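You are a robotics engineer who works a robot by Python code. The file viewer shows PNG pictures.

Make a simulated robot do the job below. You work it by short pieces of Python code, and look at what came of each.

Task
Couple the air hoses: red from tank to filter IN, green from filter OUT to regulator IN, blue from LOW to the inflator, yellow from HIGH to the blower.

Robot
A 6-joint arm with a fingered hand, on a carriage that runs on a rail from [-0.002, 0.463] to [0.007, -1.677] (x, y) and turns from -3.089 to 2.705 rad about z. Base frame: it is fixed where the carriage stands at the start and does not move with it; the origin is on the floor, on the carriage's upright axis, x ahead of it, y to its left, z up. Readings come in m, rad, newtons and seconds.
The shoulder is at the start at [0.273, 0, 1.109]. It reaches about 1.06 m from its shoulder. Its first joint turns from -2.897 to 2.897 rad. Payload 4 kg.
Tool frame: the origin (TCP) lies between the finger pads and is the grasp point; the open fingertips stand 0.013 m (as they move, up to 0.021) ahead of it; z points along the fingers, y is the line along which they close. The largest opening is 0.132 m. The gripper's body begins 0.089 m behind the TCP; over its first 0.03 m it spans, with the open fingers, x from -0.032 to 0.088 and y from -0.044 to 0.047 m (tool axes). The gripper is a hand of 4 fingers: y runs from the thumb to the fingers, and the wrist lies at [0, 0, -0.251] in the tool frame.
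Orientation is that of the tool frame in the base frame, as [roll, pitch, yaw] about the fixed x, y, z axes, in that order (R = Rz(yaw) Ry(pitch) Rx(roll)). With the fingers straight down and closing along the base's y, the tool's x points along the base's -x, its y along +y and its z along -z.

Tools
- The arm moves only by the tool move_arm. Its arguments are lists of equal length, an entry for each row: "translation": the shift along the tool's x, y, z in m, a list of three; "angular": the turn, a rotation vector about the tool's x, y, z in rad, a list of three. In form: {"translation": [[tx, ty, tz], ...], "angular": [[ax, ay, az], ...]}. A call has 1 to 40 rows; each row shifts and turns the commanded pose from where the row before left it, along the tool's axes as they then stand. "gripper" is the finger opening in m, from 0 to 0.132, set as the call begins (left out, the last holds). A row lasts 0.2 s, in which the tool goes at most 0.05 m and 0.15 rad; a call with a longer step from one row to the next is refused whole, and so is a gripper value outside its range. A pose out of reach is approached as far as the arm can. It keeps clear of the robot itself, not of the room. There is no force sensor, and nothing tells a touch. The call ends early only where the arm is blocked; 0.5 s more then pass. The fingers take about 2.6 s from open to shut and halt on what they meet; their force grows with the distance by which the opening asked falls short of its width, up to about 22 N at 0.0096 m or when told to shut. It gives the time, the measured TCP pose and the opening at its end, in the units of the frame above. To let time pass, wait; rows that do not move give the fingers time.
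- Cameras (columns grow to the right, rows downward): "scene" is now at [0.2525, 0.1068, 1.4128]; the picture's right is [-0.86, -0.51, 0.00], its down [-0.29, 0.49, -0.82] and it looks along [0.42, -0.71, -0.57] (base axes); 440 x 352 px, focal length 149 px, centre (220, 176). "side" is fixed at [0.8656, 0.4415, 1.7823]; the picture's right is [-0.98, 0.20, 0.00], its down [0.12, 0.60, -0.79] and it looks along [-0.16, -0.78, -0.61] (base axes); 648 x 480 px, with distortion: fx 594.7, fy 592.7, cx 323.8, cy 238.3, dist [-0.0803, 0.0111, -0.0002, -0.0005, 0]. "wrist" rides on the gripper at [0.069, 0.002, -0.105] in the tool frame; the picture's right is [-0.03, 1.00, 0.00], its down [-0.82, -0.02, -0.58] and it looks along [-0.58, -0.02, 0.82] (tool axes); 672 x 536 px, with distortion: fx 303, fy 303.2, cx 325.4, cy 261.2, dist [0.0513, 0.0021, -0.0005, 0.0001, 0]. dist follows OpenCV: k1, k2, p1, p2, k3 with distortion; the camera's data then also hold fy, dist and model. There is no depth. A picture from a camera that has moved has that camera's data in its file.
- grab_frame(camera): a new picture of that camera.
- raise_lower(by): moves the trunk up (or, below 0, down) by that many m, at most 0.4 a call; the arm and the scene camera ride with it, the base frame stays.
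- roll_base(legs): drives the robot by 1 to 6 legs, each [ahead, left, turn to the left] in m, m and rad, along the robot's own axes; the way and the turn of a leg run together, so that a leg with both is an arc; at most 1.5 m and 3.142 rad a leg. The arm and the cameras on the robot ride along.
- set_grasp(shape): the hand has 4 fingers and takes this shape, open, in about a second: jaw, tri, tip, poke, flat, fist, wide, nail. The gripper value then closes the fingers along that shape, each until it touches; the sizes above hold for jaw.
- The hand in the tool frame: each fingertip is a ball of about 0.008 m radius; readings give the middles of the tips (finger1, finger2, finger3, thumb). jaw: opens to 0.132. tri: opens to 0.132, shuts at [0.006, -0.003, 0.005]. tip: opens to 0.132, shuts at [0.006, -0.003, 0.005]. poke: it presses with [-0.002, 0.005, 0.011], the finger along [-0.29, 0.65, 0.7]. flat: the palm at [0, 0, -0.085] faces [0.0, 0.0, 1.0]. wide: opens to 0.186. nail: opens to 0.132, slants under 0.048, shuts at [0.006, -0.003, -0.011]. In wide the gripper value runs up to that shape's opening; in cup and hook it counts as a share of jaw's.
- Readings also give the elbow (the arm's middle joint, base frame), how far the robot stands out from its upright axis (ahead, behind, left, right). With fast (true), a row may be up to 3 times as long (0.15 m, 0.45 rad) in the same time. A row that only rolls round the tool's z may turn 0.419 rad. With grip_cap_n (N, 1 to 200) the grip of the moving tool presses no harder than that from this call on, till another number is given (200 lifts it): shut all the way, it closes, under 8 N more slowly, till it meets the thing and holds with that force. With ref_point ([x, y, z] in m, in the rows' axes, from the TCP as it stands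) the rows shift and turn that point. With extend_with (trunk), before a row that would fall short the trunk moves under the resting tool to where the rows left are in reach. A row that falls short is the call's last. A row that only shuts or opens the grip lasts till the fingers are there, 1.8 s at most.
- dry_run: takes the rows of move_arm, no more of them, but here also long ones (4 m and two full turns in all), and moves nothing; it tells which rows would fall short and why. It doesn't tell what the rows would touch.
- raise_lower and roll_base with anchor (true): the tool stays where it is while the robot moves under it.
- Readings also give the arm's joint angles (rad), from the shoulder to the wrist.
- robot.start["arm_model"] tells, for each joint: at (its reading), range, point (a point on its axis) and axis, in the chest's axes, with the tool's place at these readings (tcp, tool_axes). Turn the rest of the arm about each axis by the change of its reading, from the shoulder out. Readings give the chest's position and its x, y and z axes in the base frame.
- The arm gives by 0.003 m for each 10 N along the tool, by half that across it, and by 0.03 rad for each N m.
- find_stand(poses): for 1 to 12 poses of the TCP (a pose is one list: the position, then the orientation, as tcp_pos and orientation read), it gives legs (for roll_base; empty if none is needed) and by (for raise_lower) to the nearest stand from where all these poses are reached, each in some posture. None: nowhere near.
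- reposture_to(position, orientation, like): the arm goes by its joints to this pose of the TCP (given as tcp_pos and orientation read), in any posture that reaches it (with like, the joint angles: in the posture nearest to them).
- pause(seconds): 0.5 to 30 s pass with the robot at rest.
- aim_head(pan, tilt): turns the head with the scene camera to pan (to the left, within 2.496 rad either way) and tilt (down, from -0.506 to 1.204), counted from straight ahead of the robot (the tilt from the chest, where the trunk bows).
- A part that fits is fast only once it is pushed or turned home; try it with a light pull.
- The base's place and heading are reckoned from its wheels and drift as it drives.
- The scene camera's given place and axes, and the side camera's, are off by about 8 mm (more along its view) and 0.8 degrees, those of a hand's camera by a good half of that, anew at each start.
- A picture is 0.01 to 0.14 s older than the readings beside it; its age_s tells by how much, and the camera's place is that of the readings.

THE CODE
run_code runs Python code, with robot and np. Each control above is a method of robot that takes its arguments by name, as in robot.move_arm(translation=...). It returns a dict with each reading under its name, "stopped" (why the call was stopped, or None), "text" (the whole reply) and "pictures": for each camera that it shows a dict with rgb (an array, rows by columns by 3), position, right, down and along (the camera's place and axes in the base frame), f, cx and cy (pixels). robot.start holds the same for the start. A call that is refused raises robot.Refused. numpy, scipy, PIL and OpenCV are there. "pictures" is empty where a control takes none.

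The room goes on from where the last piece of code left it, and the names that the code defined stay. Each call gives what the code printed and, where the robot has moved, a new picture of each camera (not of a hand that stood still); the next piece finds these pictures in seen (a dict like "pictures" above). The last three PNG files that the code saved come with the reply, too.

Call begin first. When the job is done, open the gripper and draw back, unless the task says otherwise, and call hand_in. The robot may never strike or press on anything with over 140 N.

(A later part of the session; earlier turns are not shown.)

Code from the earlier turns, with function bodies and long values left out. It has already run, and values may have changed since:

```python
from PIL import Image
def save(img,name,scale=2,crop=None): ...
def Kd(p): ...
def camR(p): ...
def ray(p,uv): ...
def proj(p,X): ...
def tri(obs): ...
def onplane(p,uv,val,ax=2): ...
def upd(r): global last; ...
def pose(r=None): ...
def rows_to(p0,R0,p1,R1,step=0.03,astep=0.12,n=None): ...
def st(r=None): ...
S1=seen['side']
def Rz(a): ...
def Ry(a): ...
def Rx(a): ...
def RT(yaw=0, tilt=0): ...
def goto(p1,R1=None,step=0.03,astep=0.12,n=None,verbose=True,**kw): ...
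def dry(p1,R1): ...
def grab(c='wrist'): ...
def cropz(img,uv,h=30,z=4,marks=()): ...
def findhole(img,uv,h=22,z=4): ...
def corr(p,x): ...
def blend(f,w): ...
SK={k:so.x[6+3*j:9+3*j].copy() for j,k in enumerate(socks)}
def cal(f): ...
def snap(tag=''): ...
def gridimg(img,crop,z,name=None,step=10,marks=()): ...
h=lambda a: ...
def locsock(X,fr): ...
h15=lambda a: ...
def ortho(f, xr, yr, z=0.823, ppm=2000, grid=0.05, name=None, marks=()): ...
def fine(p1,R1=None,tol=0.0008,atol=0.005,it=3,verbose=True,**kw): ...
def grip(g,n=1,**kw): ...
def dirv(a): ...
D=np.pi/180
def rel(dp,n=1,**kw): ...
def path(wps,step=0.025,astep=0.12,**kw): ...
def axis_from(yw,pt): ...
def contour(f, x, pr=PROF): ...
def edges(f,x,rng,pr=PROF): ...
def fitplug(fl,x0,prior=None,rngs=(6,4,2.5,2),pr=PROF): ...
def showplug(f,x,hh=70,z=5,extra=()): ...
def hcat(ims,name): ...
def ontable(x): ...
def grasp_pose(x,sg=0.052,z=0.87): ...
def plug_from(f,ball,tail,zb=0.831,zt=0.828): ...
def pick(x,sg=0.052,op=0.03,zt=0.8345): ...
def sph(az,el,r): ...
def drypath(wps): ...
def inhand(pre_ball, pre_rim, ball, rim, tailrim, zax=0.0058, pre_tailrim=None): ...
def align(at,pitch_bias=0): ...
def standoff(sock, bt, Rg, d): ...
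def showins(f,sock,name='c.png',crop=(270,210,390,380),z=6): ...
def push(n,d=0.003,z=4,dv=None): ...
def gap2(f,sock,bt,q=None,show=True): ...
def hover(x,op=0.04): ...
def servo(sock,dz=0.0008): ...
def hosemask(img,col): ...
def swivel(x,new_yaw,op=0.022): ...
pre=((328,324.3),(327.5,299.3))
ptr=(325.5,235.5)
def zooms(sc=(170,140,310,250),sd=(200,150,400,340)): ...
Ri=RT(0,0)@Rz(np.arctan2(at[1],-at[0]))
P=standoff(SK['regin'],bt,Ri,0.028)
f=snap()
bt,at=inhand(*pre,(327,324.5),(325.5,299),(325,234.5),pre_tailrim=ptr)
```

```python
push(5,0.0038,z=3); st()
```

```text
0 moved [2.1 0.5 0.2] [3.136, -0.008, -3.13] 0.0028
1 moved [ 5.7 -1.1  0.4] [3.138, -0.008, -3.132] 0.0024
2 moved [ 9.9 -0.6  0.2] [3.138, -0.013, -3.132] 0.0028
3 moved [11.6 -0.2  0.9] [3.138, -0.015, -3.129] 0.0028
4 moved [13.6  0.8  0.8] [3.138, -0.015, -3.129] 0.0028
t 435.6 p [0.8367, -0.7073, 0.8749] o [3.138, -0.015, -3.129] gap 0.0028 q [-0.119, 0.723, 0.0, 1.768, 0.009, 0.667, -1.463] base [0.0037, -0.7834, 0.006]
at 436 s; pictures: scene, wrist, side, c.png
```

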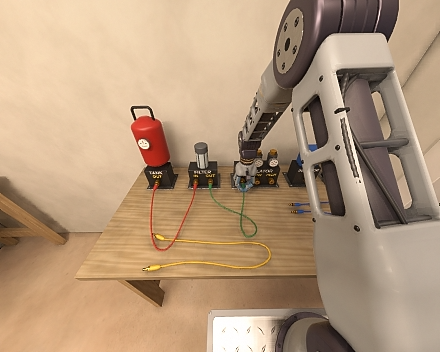

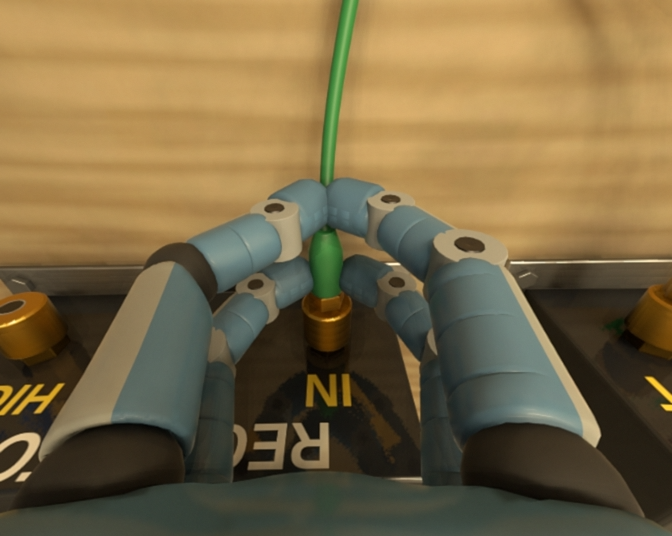

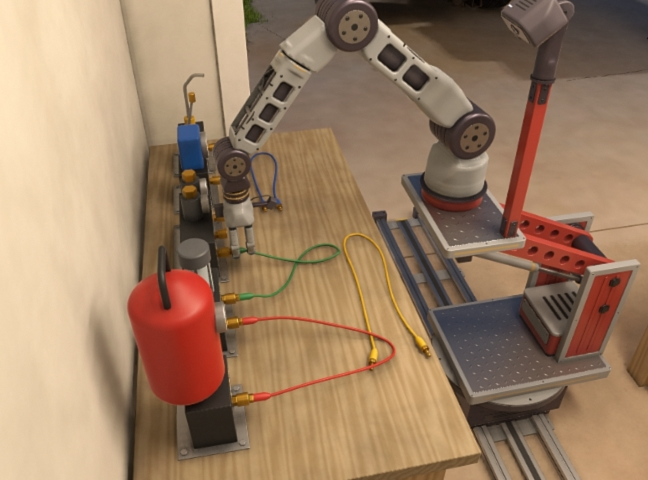

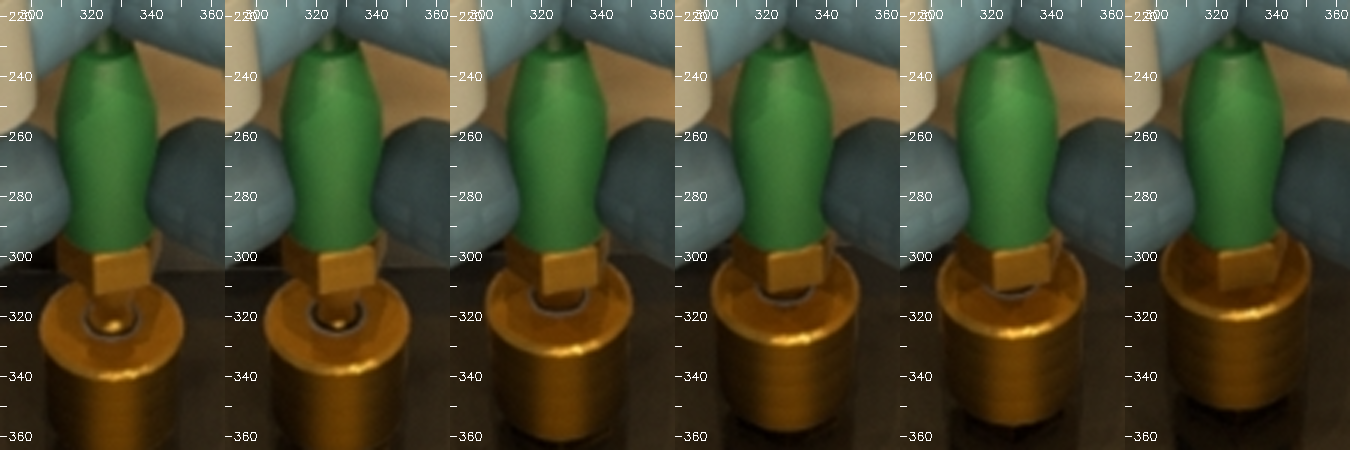

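```python
rel([0.004,0,0]); st(); push(4,-0.0042); st()
```

```text
t 436.0 p [0.8378, -0.7071, 0.8754] o [3.137, -0.019, -3.131] gap 0.0028 q [-0.12, 0.726, 0.0, 1.761, 0.009, 0.675, -1.461] base [0.0037, -0.7834, 0.006]
0 moved [-0.5  0.1  0.2] [3.138, -0.015, -3.131] 0.0028
1 moved [ 0.2 -1.5 -0.2] [3.138, -0.01, -3.133] 0.0028
2 moved [-0.7 -1.5  1.4] [3.137, -0.004, -3.131] 0.0028
3 moved [-1.8 -0.5 -0.3] [3.136, 0.002, -3.131] 0.0028
t 437.8 p [0.836, -0.7076, 0.8751] o [3.136, 0.002, -3.131] gap 0.0028 q [-0.12, 0.709, 0.0, 1.792, 0.009, 0.639, -1.461] base [0.0037, -0.7834, 0.006]
at 438 s; pictures: scene, wrist, side, c.png
```

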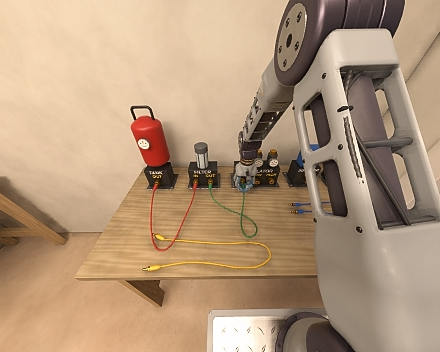

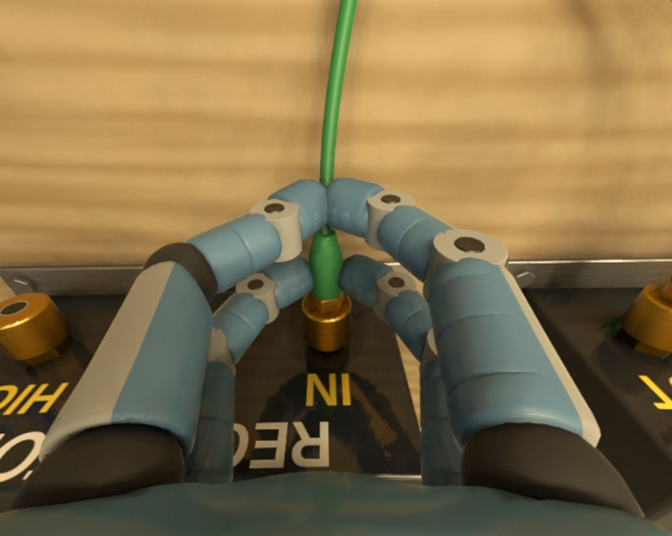

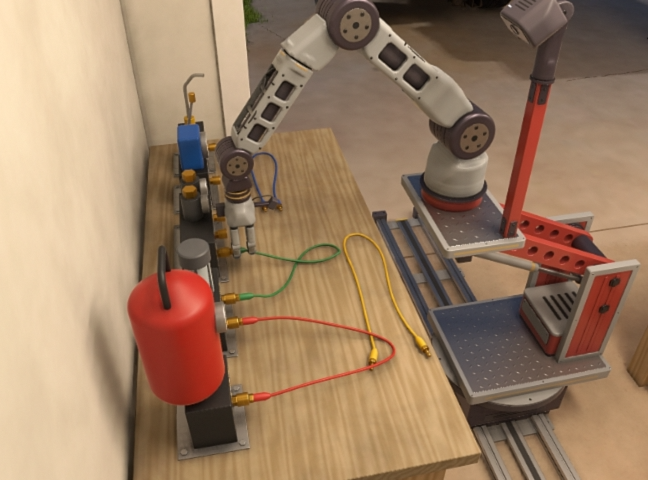

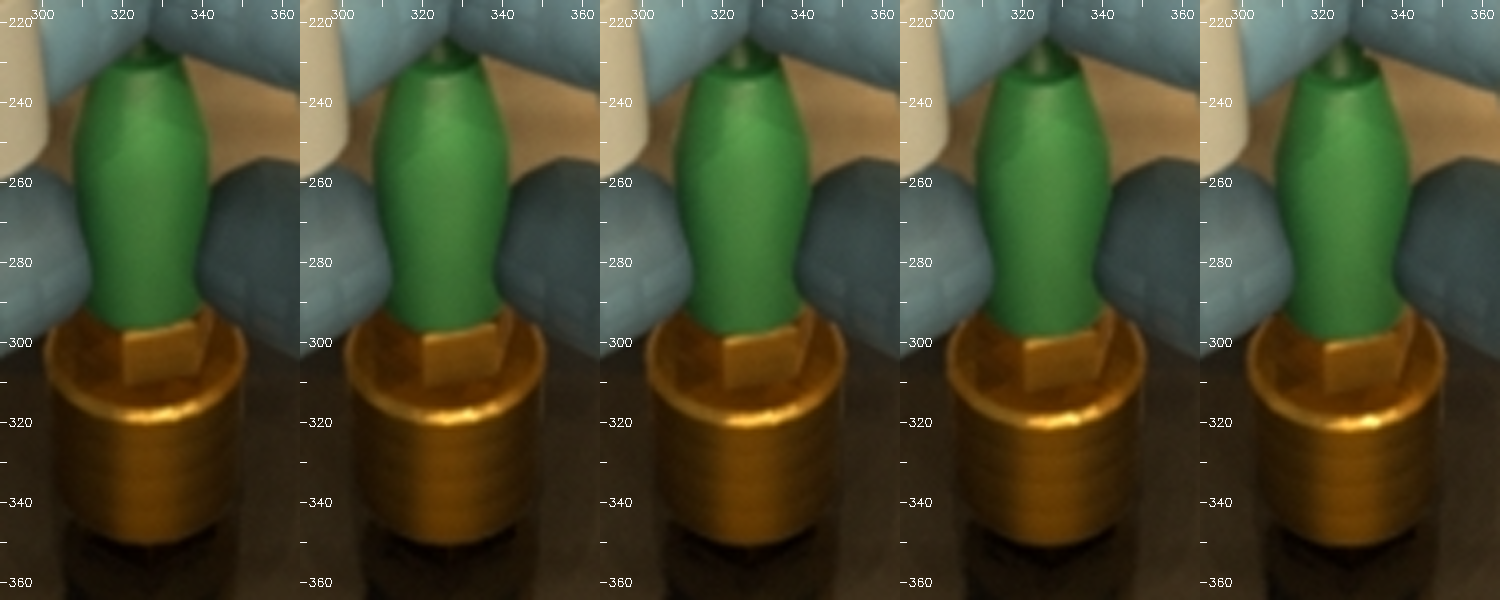

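```python
rel([0.005,0,0]); grip(0.034); rel([-0.02,0,0.06],4); goto([0.70,-0.74,1.03],RT(0)); grip(0.132)
upd(robot.roll_base(legs=[[0,-0.33,0]])); st()
U=[]
for y in (-0.78,-0.87,-1.0,-1.10,-1.20,-1.29):
    goto([0.74,y,1.0],RT(0,0.2),verbose=False); U.append(snap())
st()
Image.fromarray(np.vstack([np.hstack([gridimg(t['rgb'],(170,220,500,490),2,step=20) for t in U[i:i+2]]) for i in (0,2)])).save('c.png')
hcat([gridimg(t['rgb'],(170,220,500,490),2,step=20) for t in U[4:]],'d.png')
```

```text
gap 0.0342 [[0.0183, 0.0259, 0.0048], [-0.0174, 0.0257, 0.0045], [-0.0177, -0.0243, 0.0054], [0.0185, -0.0249, 0.0048]]
err [-0.0002  0.0003  0.0004] [ 0.0056 -0.001   0.0026]
t 442.5 p [0.6998, -0.7397, 1.0304] o [3.136, 0.001, -3.139] gap 0.0335 q [-0.086, 0.211, 0.0, 2.131, 0.007, 0.798, -1.484] base [0.0037, -0.7834, 0.006]
gap 0.131 [[0.0176, 0.0745, 0.0049], [-0.017, 0.0736, 0.0046], [-0.0174, -0.0733, 0.0046], [0.0189, -0.0747, 0.0053]]
t 446.7 p [0.7016, -1.0769, 1.0303] o [-3.137, 0.002, 3.132] gap 0.1315 q [-0.089, 0.213, 0.0, 2.129, -0.005, 0.799, -1.471] base [0.0034, -1.1147, -0.003]
t 455.9 p [0.7388, -1.2897, 0.9994] o [-3.141, 0.199, -3.138] gap 0.1315 q [0.403, 0.309, 0.0, 2.103, 0.15, 0.55, -2.1] base [0.0067, -1.1146, 0.005]
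at 456 s; pictures: scene, wrist, side, c.png, d.png
```

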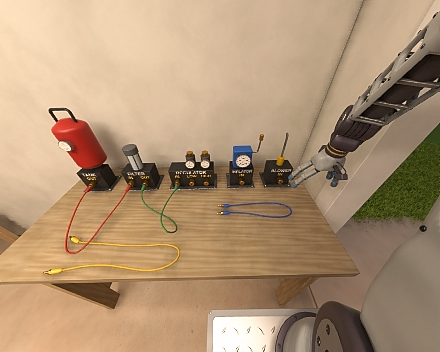

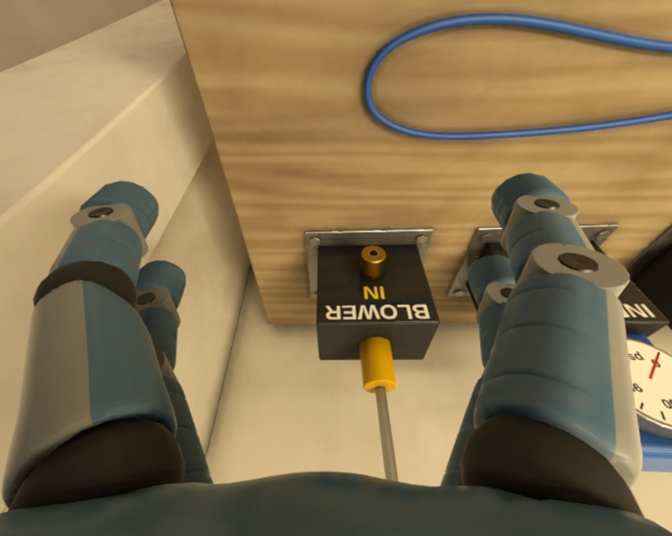

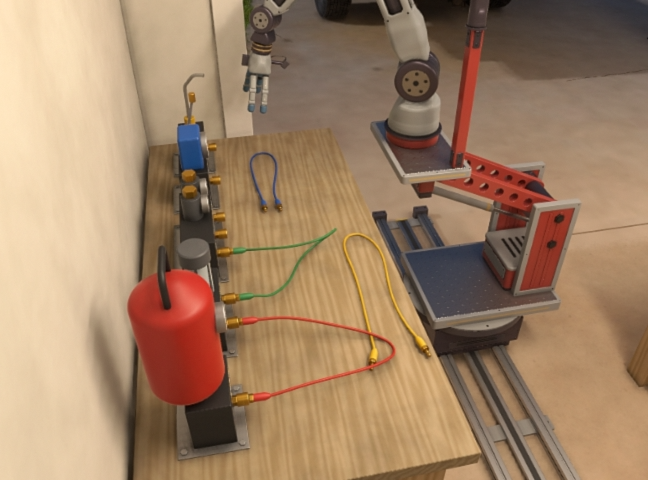

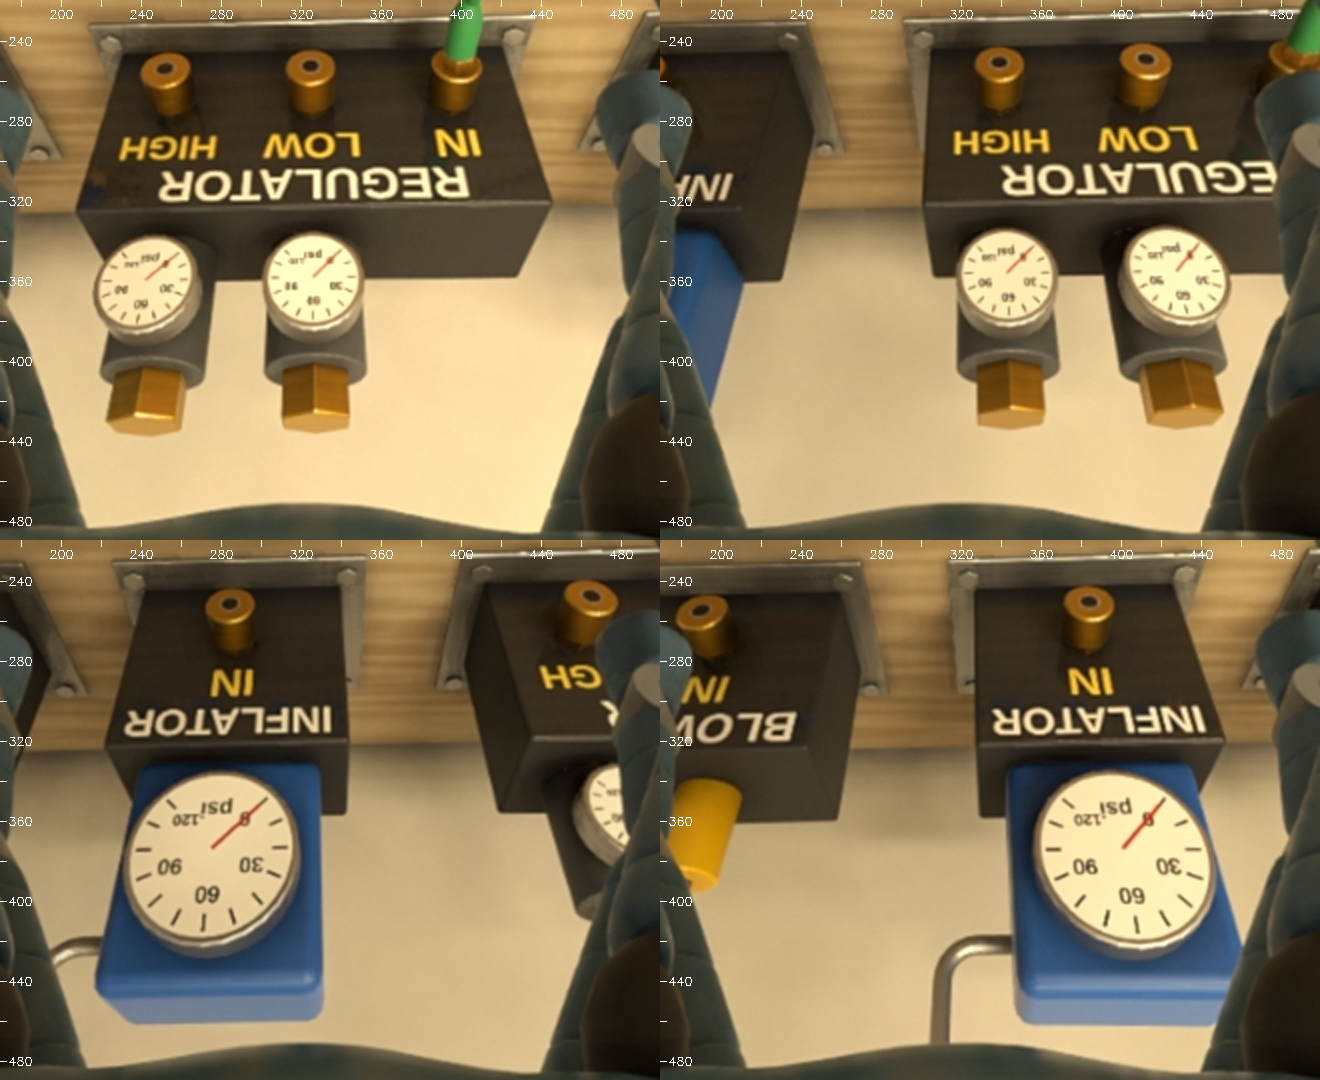

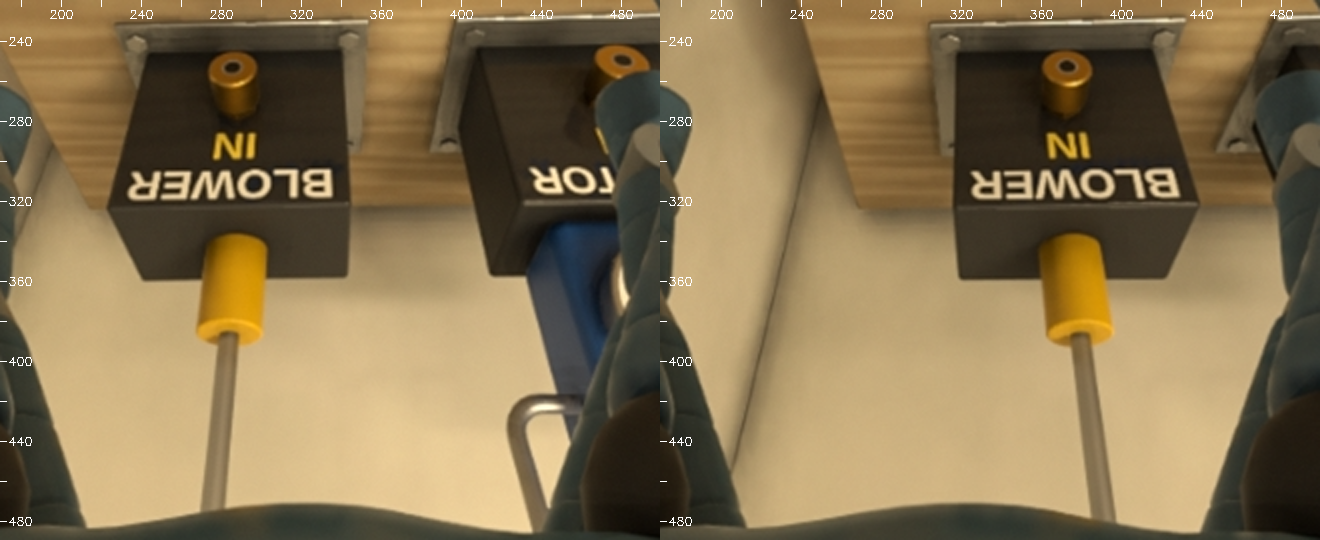

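```python
print('low gauge',*tri([(U[0],(325.5,357.5)),(U[1],(427.5,355))]),'top',tri([(U[0],(326,381)),(U[1],(432,378.5))])[0])
print('infl gauge',*tri([(U[2],(275,373.5)),(U[3],(401,374))]),'top',tri([(U[2],(270,419))  ,(U[3],(409,421))])[0])
print('blower nozzle (side)',onplane(S1,(204,75),-1.245,1))
for k,X,fr in (('low',SK['low'],U[:2]),('high',SK['high'],U[:3]),('infl',[0.87,-1.05,0.87],U[2:4]),('blow',[0.87,-1.25,0.87],U[3:])):
    X,e=locsock(np.array(X),fr); print(k,X,e); SK[k]=X
goto([0.72,-1.05,1.0],RT(40*D))
xb=np.array([0.761,-0.917,0.829,90*D,0]); f=hover(xb)
```

```text
low gauge [ 0.9051 -0.784   0.9672] [0.0003 0.0003] top [ 0.9099 -0.7837  0.9858]
infl gauge [ 0.8956 -1.0437  0.9873] [0.0002 0.0002] top [ 0.8969 -1.0438  1.0209]
blower nozzle (side) [ 0.874  -1.245   1.1191]
low [ 0.8699 -0.7839  0.8704] [0.0002 0.0002]
high [ 0.8706 -0.8587  0.8701] [0.0001 0.0004 0.0004]
infl [ 0.8729 -1.0438  0.8682] [0.0004 0.0004]
blow [ 0.872  -1.243   0.8709] [0.0004 0.0004 0.0002]
err [0.0024 0.0006 0.0001] [-0.0054 -0.0006 -0.0025]
t 458.1 p [0.7224, -1.0494, 1.0001] o [-3.137, -0.003, -2.446] gap 0.1315 q [-0.15, 0.302, 0.0, 2.096, -0.007, 0.742, -2.11] base [0.0067, -1.1146, 0.005]
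err [0.     0.0001 0.0021] [0.006  0.0016 0.0028]
t 460.1 p [0.761, -0.9689, 0.9421] o [3.14, 0.006, -1.568] gap 0.1315 q [-0.293, 0.499, 0.0, 1.969, 0.007, 0.672, -2.859] base [0.0067, -1.1146, 0.005]
gap 0.0387 [[0.0176, 0.027, 0.0064], [-0.0181, 0.0276, 0.0043], [-0.0181, -0.0262, 0.0051], [0.0186, -0.0285, 0.0045]]
err [-0.0007  0.0001 -0.0004] [-0.004   0.0006 -0.0022]
t 464.5 p [0.7603, -0.9689, 0.8696] o [3.141, -0.004, -1.573] gap 0.0392 q [-0.297, 0.632, 0.0, 1.99, -0.005, 0.522, -2.841] base [0.0067, -1.1146, 0.005]
at 465 s; pictures: scene, wrist, side, c.png
```

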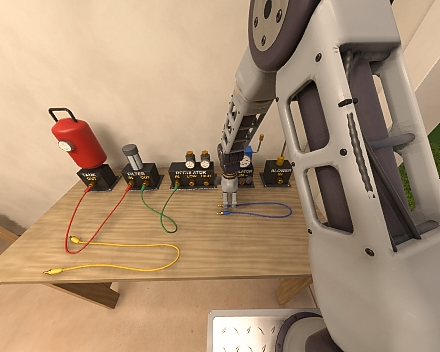

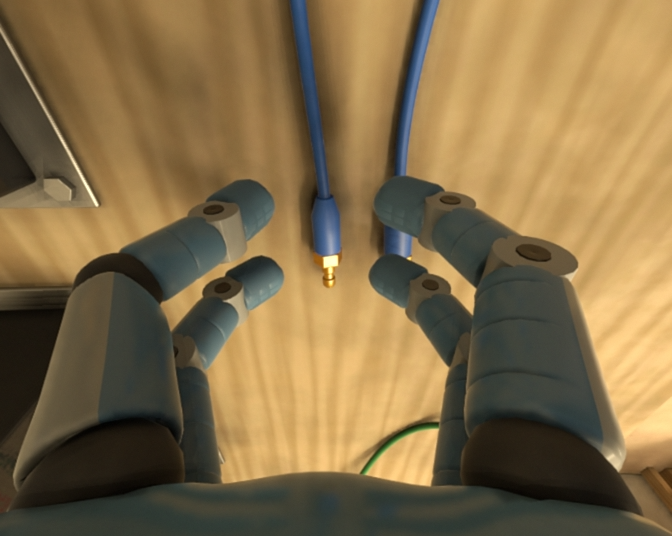

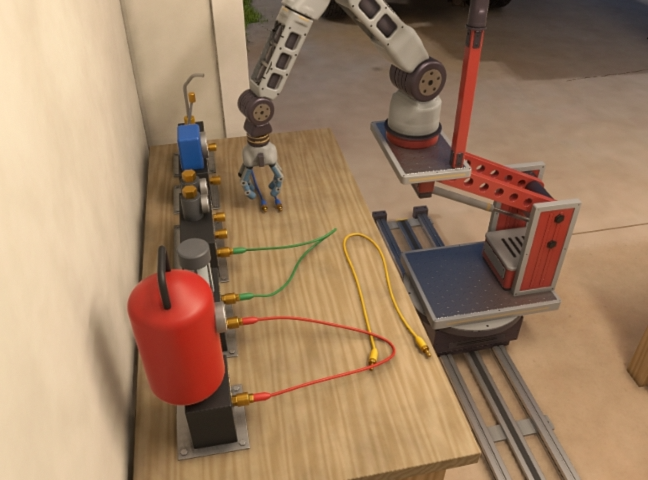

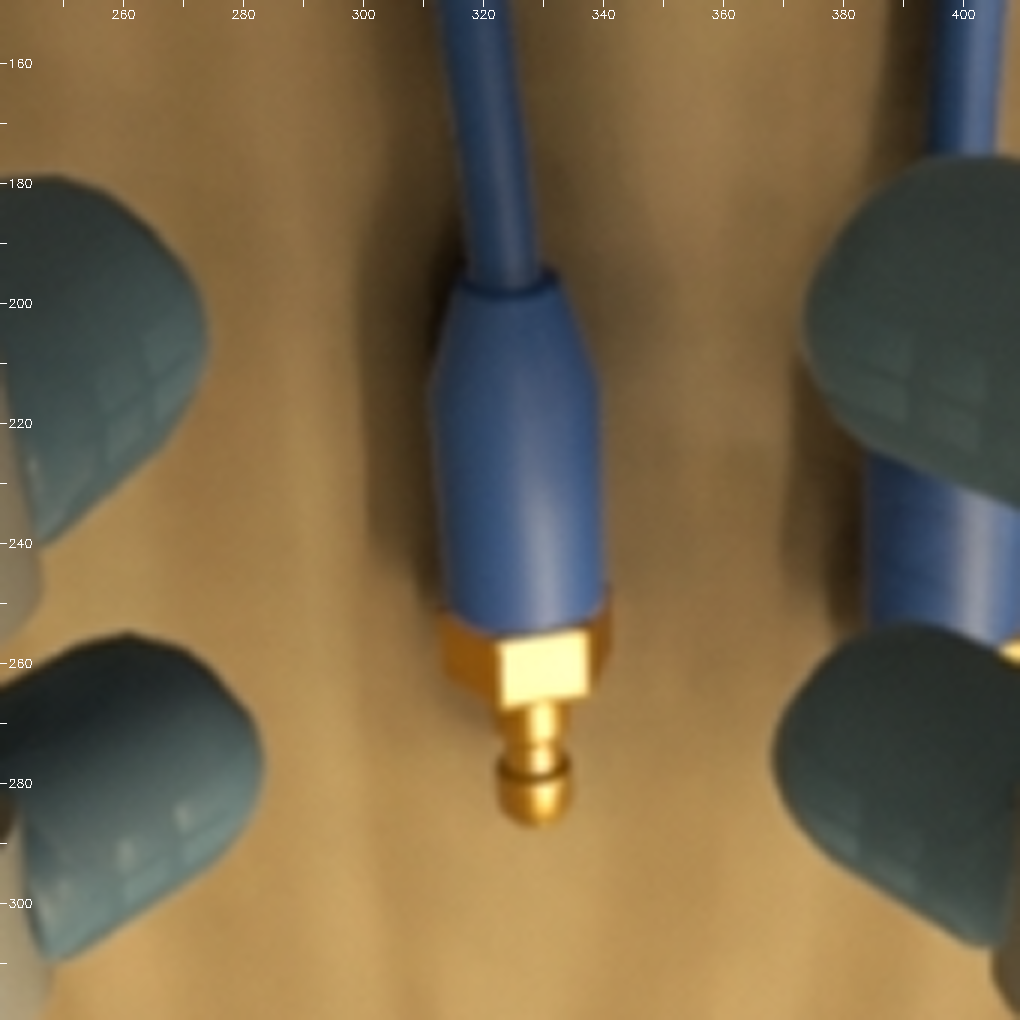

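```python
xb=plug_from(f,(328.7,281),(323.8,195),0.8285,0.8285)
G=pick(xb,sg=0.056,op=0.028)
```

```text
ball [ 0.7608 -0.9181  0.8285] tail [ 0.7628 -0.9754  0.8285] len 0.05727259490385485 yaw 91.91857784499244
gap 0.0262 [[0.0183, 0.0217, 0.0045], [-0.0179, 0.0208, 0.0052], [-0.0176, -0.021, 0.0054], [0.0197, -0.0211, 0.0046]]
err [-0.0012 -0.      0.001 ] [-0.0028 -0.0057 -0.0057]
t 467.9 p [0.7614, -0.9704, 0.849] o [-3.136, -0.003, -1.543] gap 0.0279 q [-0.291, 0.674, 0.0, 1.991, -0.007, 0.471, -2.876] base [0.0067, -1.1146, 0.005]
t 468.8 p [0.7631, -0.9715, 0.8343] o [-3.136, -0.003, -1.543] gap 0.0279 q [-0.291, 0.703, 0.0, 1.988, -0.005, 0.447, -2.878] base [0.0067, -1.1146, 0.005]
gap 0.0043 [[0.0172, 0.0113, 0.0051], [-0.0175, 0.0151, 0.006], [-0.0178, -0.0137, 0.0058], [0.0184, -0.009, 0.0058]]
gap 0.0001 [[0.0181, 0.0112, 0.006], [-0.0182, 0.0141, 0.005], [-0.018, -0.0107, 0.0049], [0.0193, -0.0073, 0.0071]]
t 471.7 p [0.7617, -0.9709, 0.857] o [-3.137, -0.003, -1.54] gap 0.0001 q [-0.291, 0.656, 0.0, 1.991, -0.005, 0.489, -2.878] base [0.0067, -1.1146, 0.005]
at 472 s; pictures: scene, wrist, side, c.png
```

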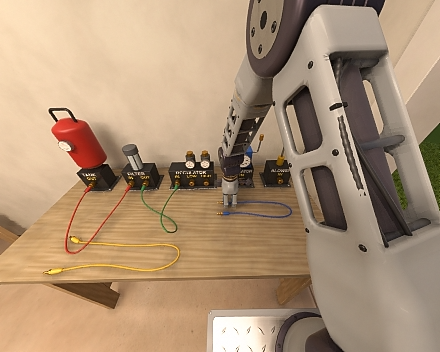

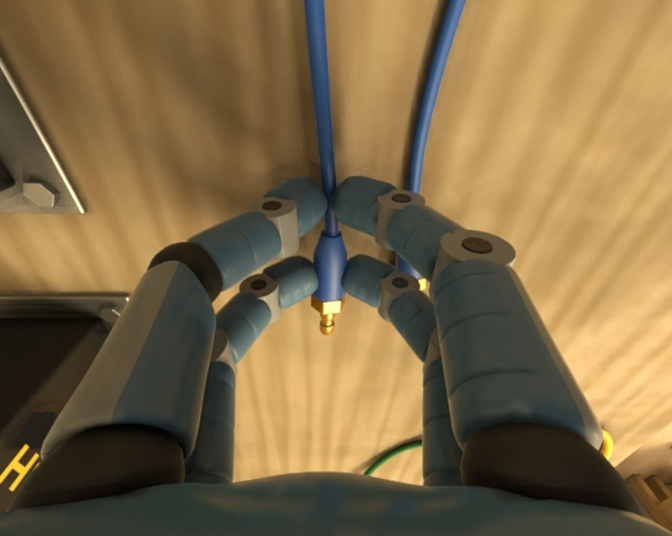

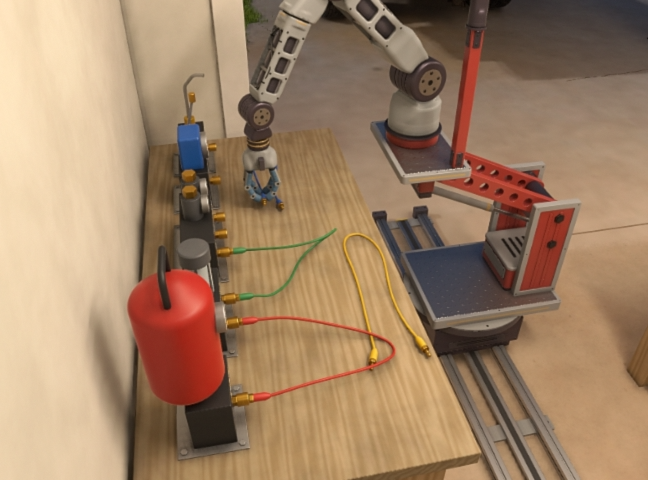

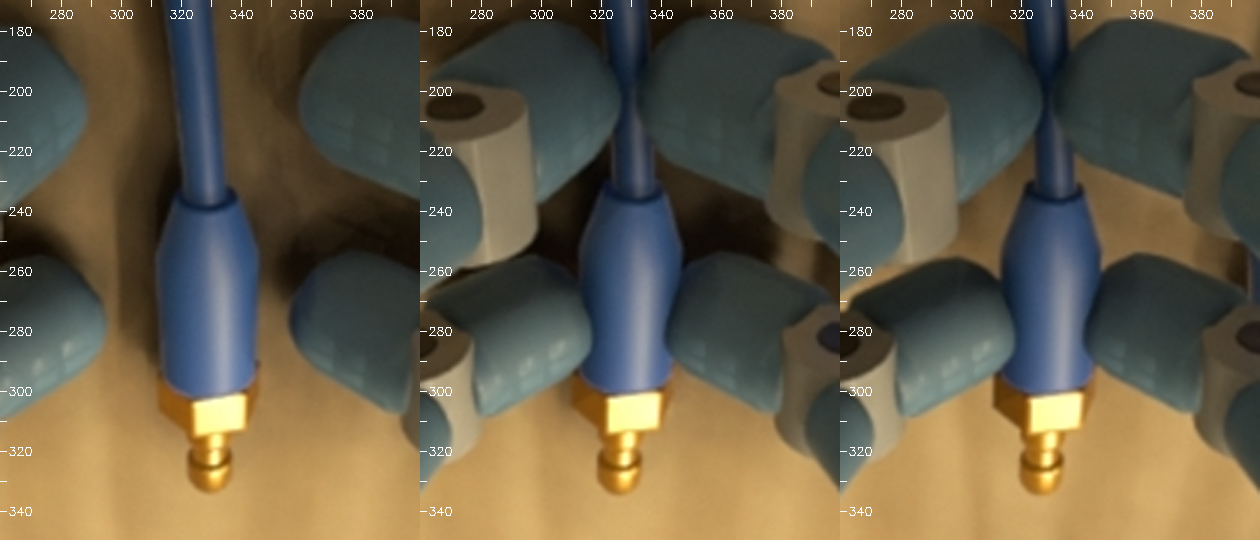

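```python
pre=((329.5,326.7),(329,302)); ptr=(328.3,239.7)
bt,at=inhand(*pre,(327,327.5),(328.3,301.3),(331.5,237.5),pre_tailrim=ptr)
SK['infl']=np.array([0.8712,-1.0438,0.870])
Ri=RT(0,0.5*D)@Rz(np.arctan2(at[1],-at[0]))
P=standoff(SK['infl'],bt,Ri,0.026); print(P)
path([([0.775,-0.99,0.875],RT(65*D)),([0.785,-1.02,0.876],RT(30*D)),(P,Ri)],step=0.012,astep=0.08)
f=snap(); showins(f,SK['infl']);
```

```text
pre [-0.0509  0.0003  0.0043] [0.0948 2.7859] [-0.1 -0.4  0.1  1.   0.  -0.  -0.5]
held [-0.0508 -0.0011  0.0036] [-2.7794  5.2458] [-0.2 -0.4  0.3  0.7 -0.1 -0.5 -0.1]
[ 0.7943 -1.0451  0.8732]
err [-0.0002 -0.0011 -0.0013] [0.0039 0.0029 0.0011]
t 476.1 p [0.7941, -1.0462, 0.8719] o [3.138, 0.006, -3.092] gap 0.0001 q [-0.133, 0.649, 0.0, 1.941, 0.005, 0.545, -1.494] base [0.0067, -1.1146, 0.005]
at 476 s; pictures: scene, wrist, side, c.png
```

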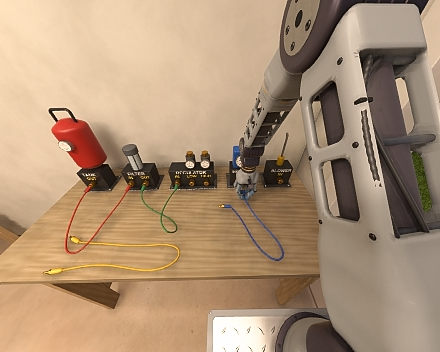

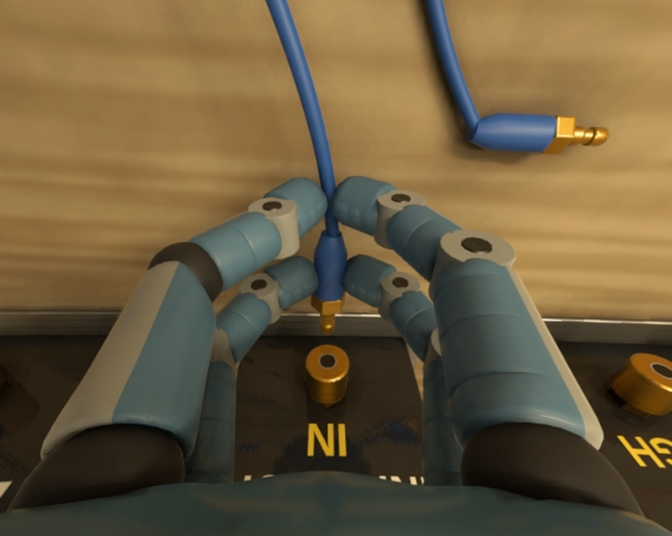

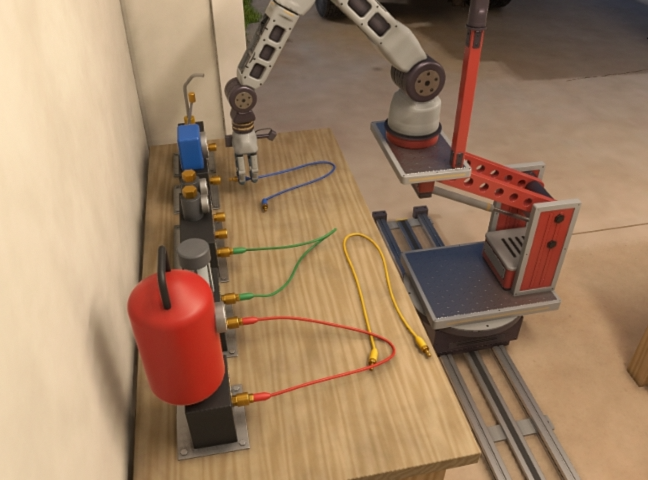

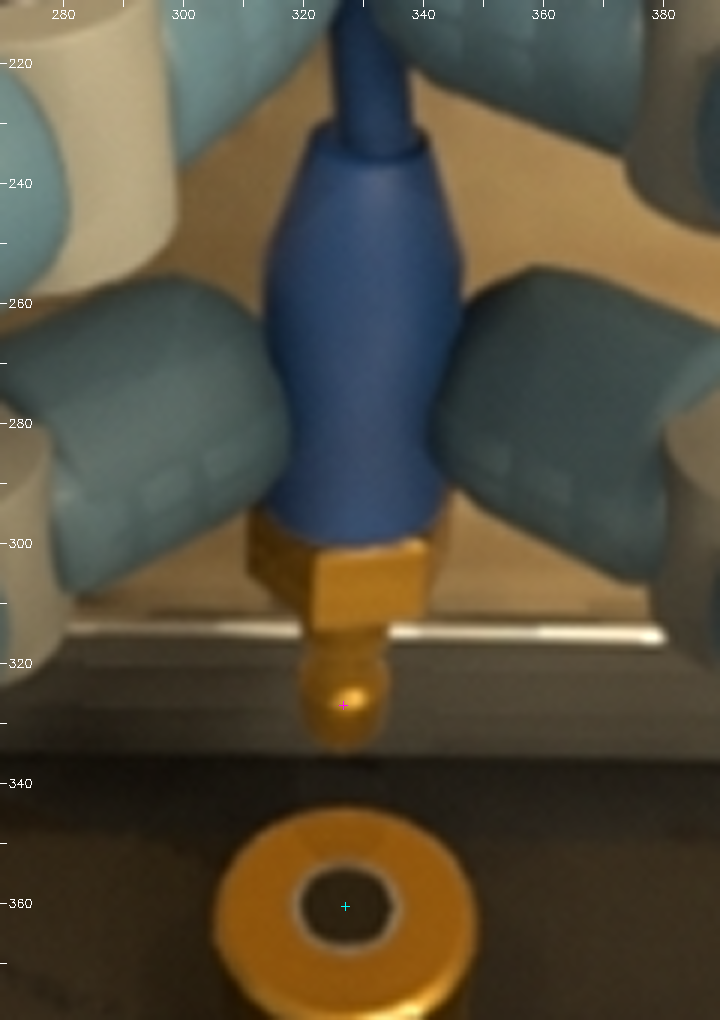

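```python
bt,at=inhand(*pre,(326.8,327.3),(328,301),(331.3,237),pre_tailrim=ptr)
servo(SK['infl']); push(4)
```

```text
pre [-0.0509  0.0003  0.0043] [0.0948 2.7859] [-0.1 -0.4  0.1  1.   0.  -0.  -0.5]
held [-0.0508 -0.0013  0.0037] [-2.8178  5.5213] [-0.2 -0.3  0.4  0.7 -0.1 -0.4 -0.1]
hole px [326.6861 360.464 ] X [ 0.8712 -1.0439  0.87  ] ball [ 0.845  -1.0449  0.8685] gap [0.0262 0.001  0.0015]
hole px [325.4218 344.2988] X [ 0.8709 -1.044   0.87  ] ball [ 0.8566 -1.0439  0.8703] gap [ 0.0144 -0.0001 -0.0003]
t 479.7 p [0.8135, -1.0441, 0.8753] o [3.137, 0.007, -3.09] gap 0.0001 q [-0.129, 0.672, 0.0, 1.878, 0.003, 0.585, -1.496] base [0.0067, -1.1146, 0.005]
0 moved [ 1.6 -1.6  0.3] [3.137, 0.008, -3.09] 0.0001
1 moved [ 4.3 -1.2 -0.7] [3.137, 0.008, -3.09] 0.0001
2 moved [ 6.7 -1.2 -0.8] [3.139, 0.007, -3.09] 0.0001
3 moved [10.9 -0.4 -0.3] [3.14, 0.005, -3.092] 0.0001
at 482 s; pictures: scene, wrist, side, c.png
```

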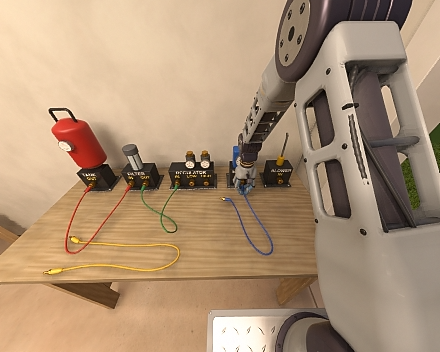

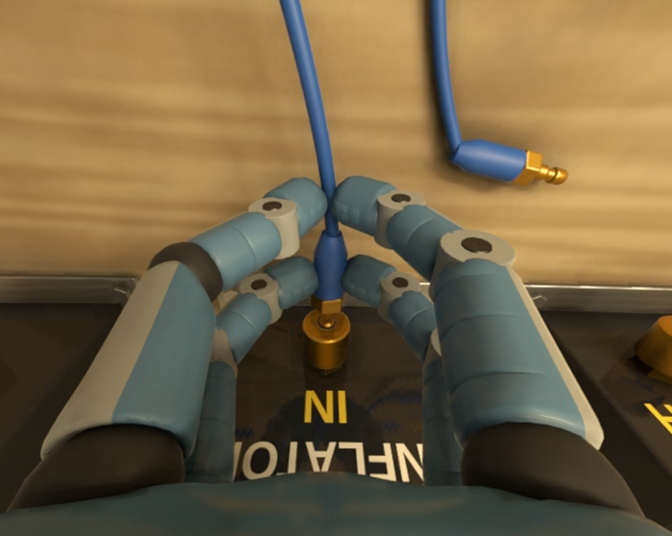

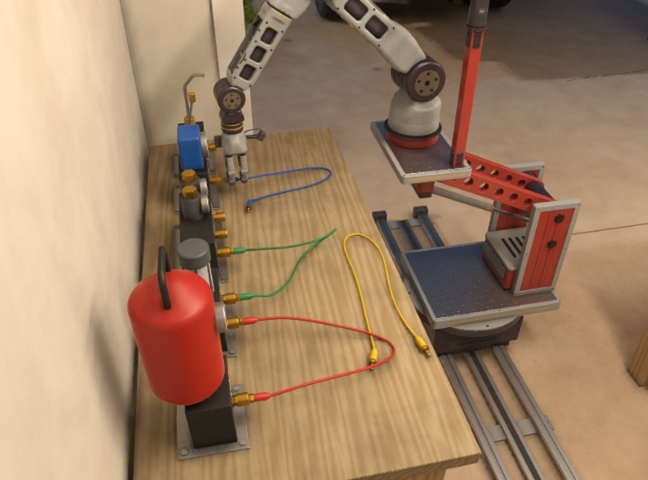

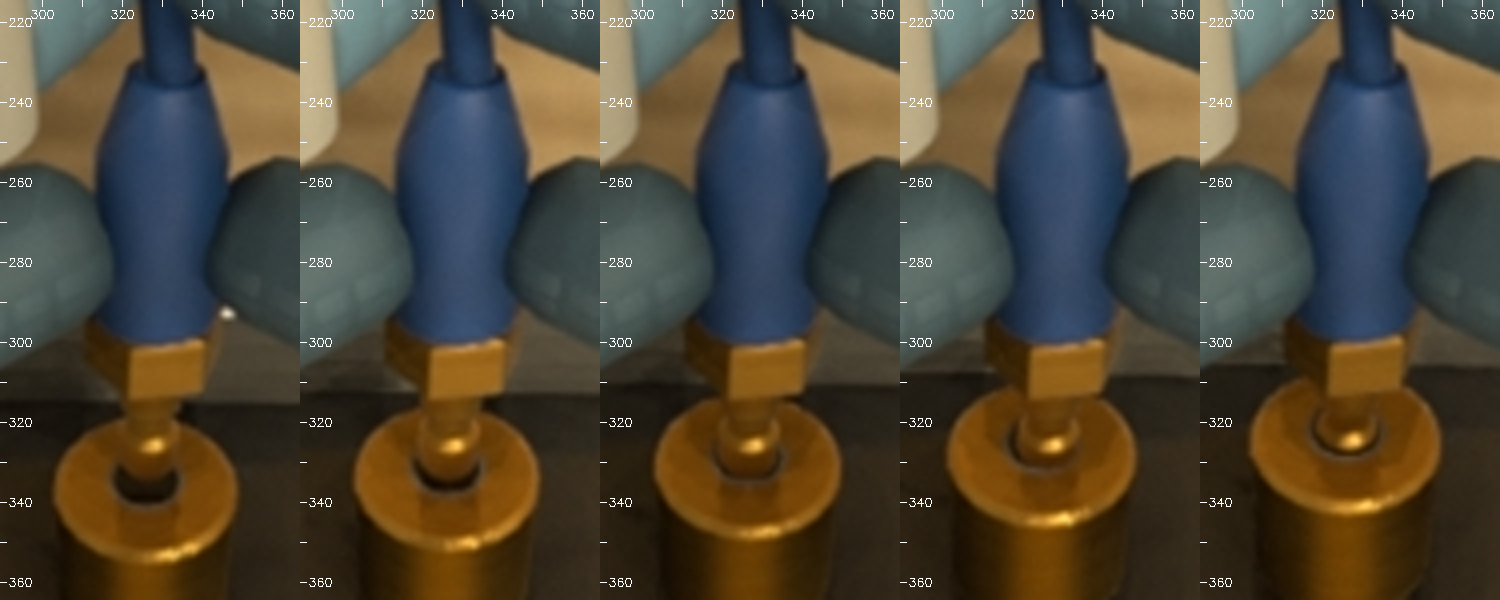

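```python
push(5,0.0038,z=3); st(); gridimg(grab('side')['rgb'],(170,80,280,200),6,'d.png');
```

```text
0 moved [ 2.6 -0.3  0.5] [3.14, 0.004, -3.091] 0.0001
1 moved [ 5.9 -1.6  0.8] [3.138, 0.004, -3.091] 0.0001
2 moved [ 6.6 -0.5  0. ] [3.138, -0.001, -3.093] 0.0001
3 moved [ 8.6 -0.3  1.2] [3.138, -0.003, -3.088] 0.0001
4 moved [13.6 -1.5  1.3] [3.14, -0.004, -3.09] 0.0001
t 485.1 p [0.838, -1.046, 0.8763] o [3.14, -0.004, -3.09] gap 0.0001 q [-0.124, 0.712, 0.0, 1.785, 0.005, 0.648, -1.503] base [0.0067, -1.1146, 0.005]
at 485 s; pictures: scene, wrist, side, c.png, d.png
```

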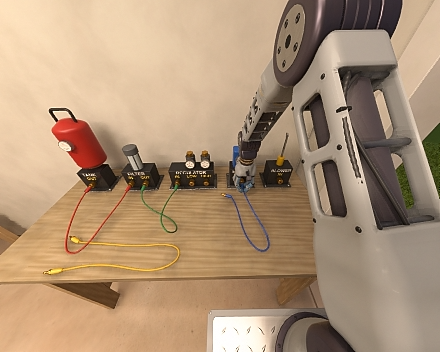

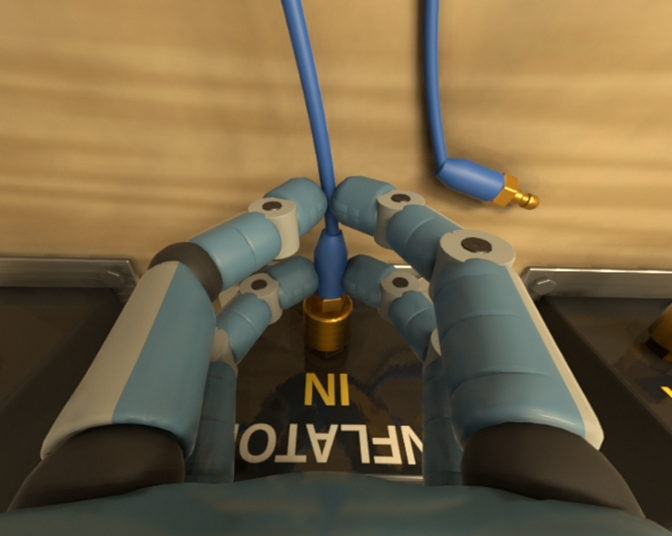

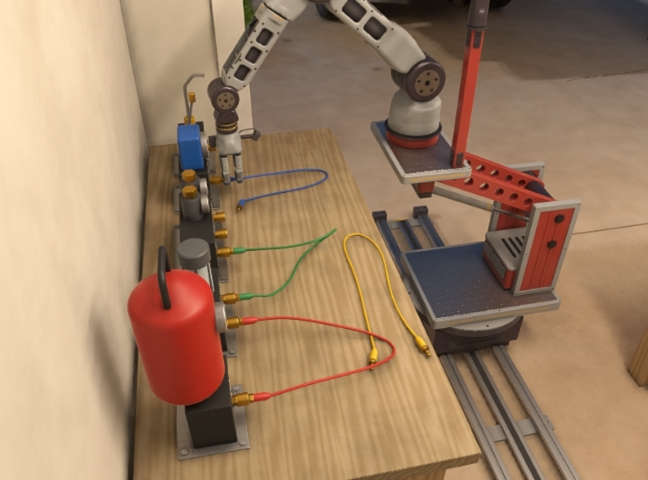

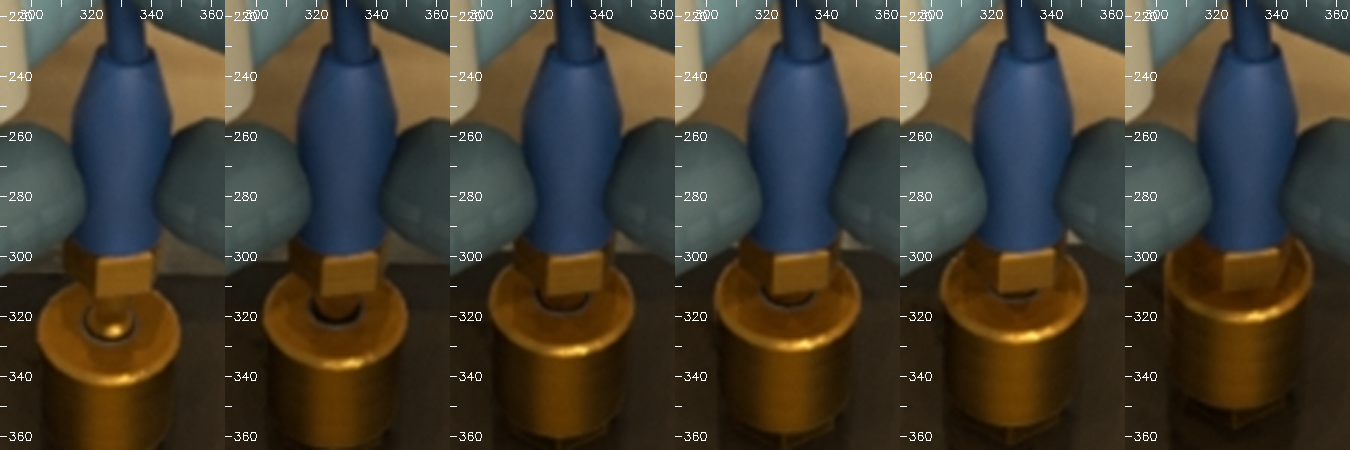

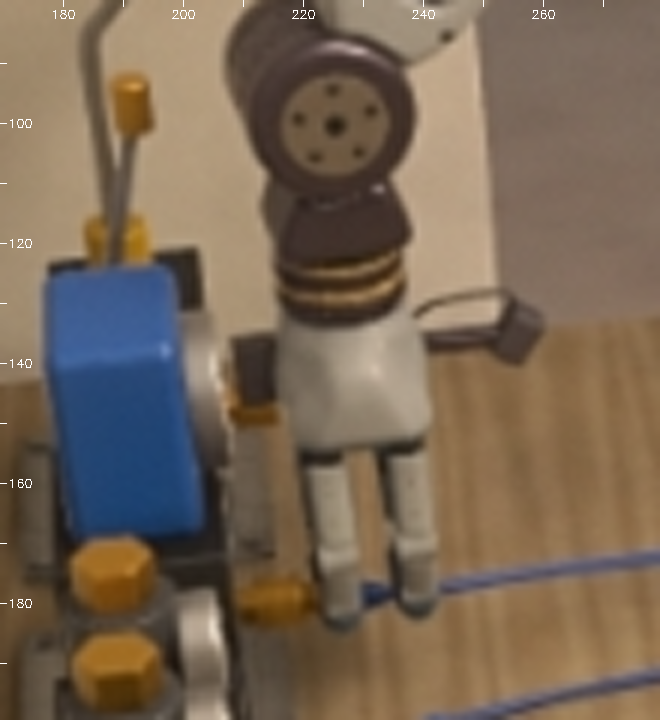

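```python
rel([0.003,0,0]); st(); push(4,-0.004); st()
```

```text
t 485.7 p [0.8384, -1.0462, 0.8762] o [3.14, -0.007, -3.089] gap 0.0001 q [-0.124, 0.716, 0.0, 1.78, 0.005, 0.653, -1.504] base [0.0067, -1.1146, 0.005]
0 moved [-0.4  0.   0.1] [3.137, -0.002, -3.091] 0.0001
1 moved [-0.8  0.2  0.1] [-3.141, 0.004, -3.092] 0.0001
2 moved [-1.9  0.8  0.6] [3.141, 0.011, -3.092] 0.0001
3 moved [-2.4  1.1  0.6] [3.138, 0.013, -3.093] 0.0001
t 487.7 p [0.836, -1.0451, 0.8768] o [3.138, 0.013, -3.093] gap 0.0001 q [-0.126, 0.7, 0.0, 1.81, 0.002, 0.618, -1.497] base [0.0067, -1.1146, 0.005]
at 488 s; pictures: scene, wrist, side, c.png
```

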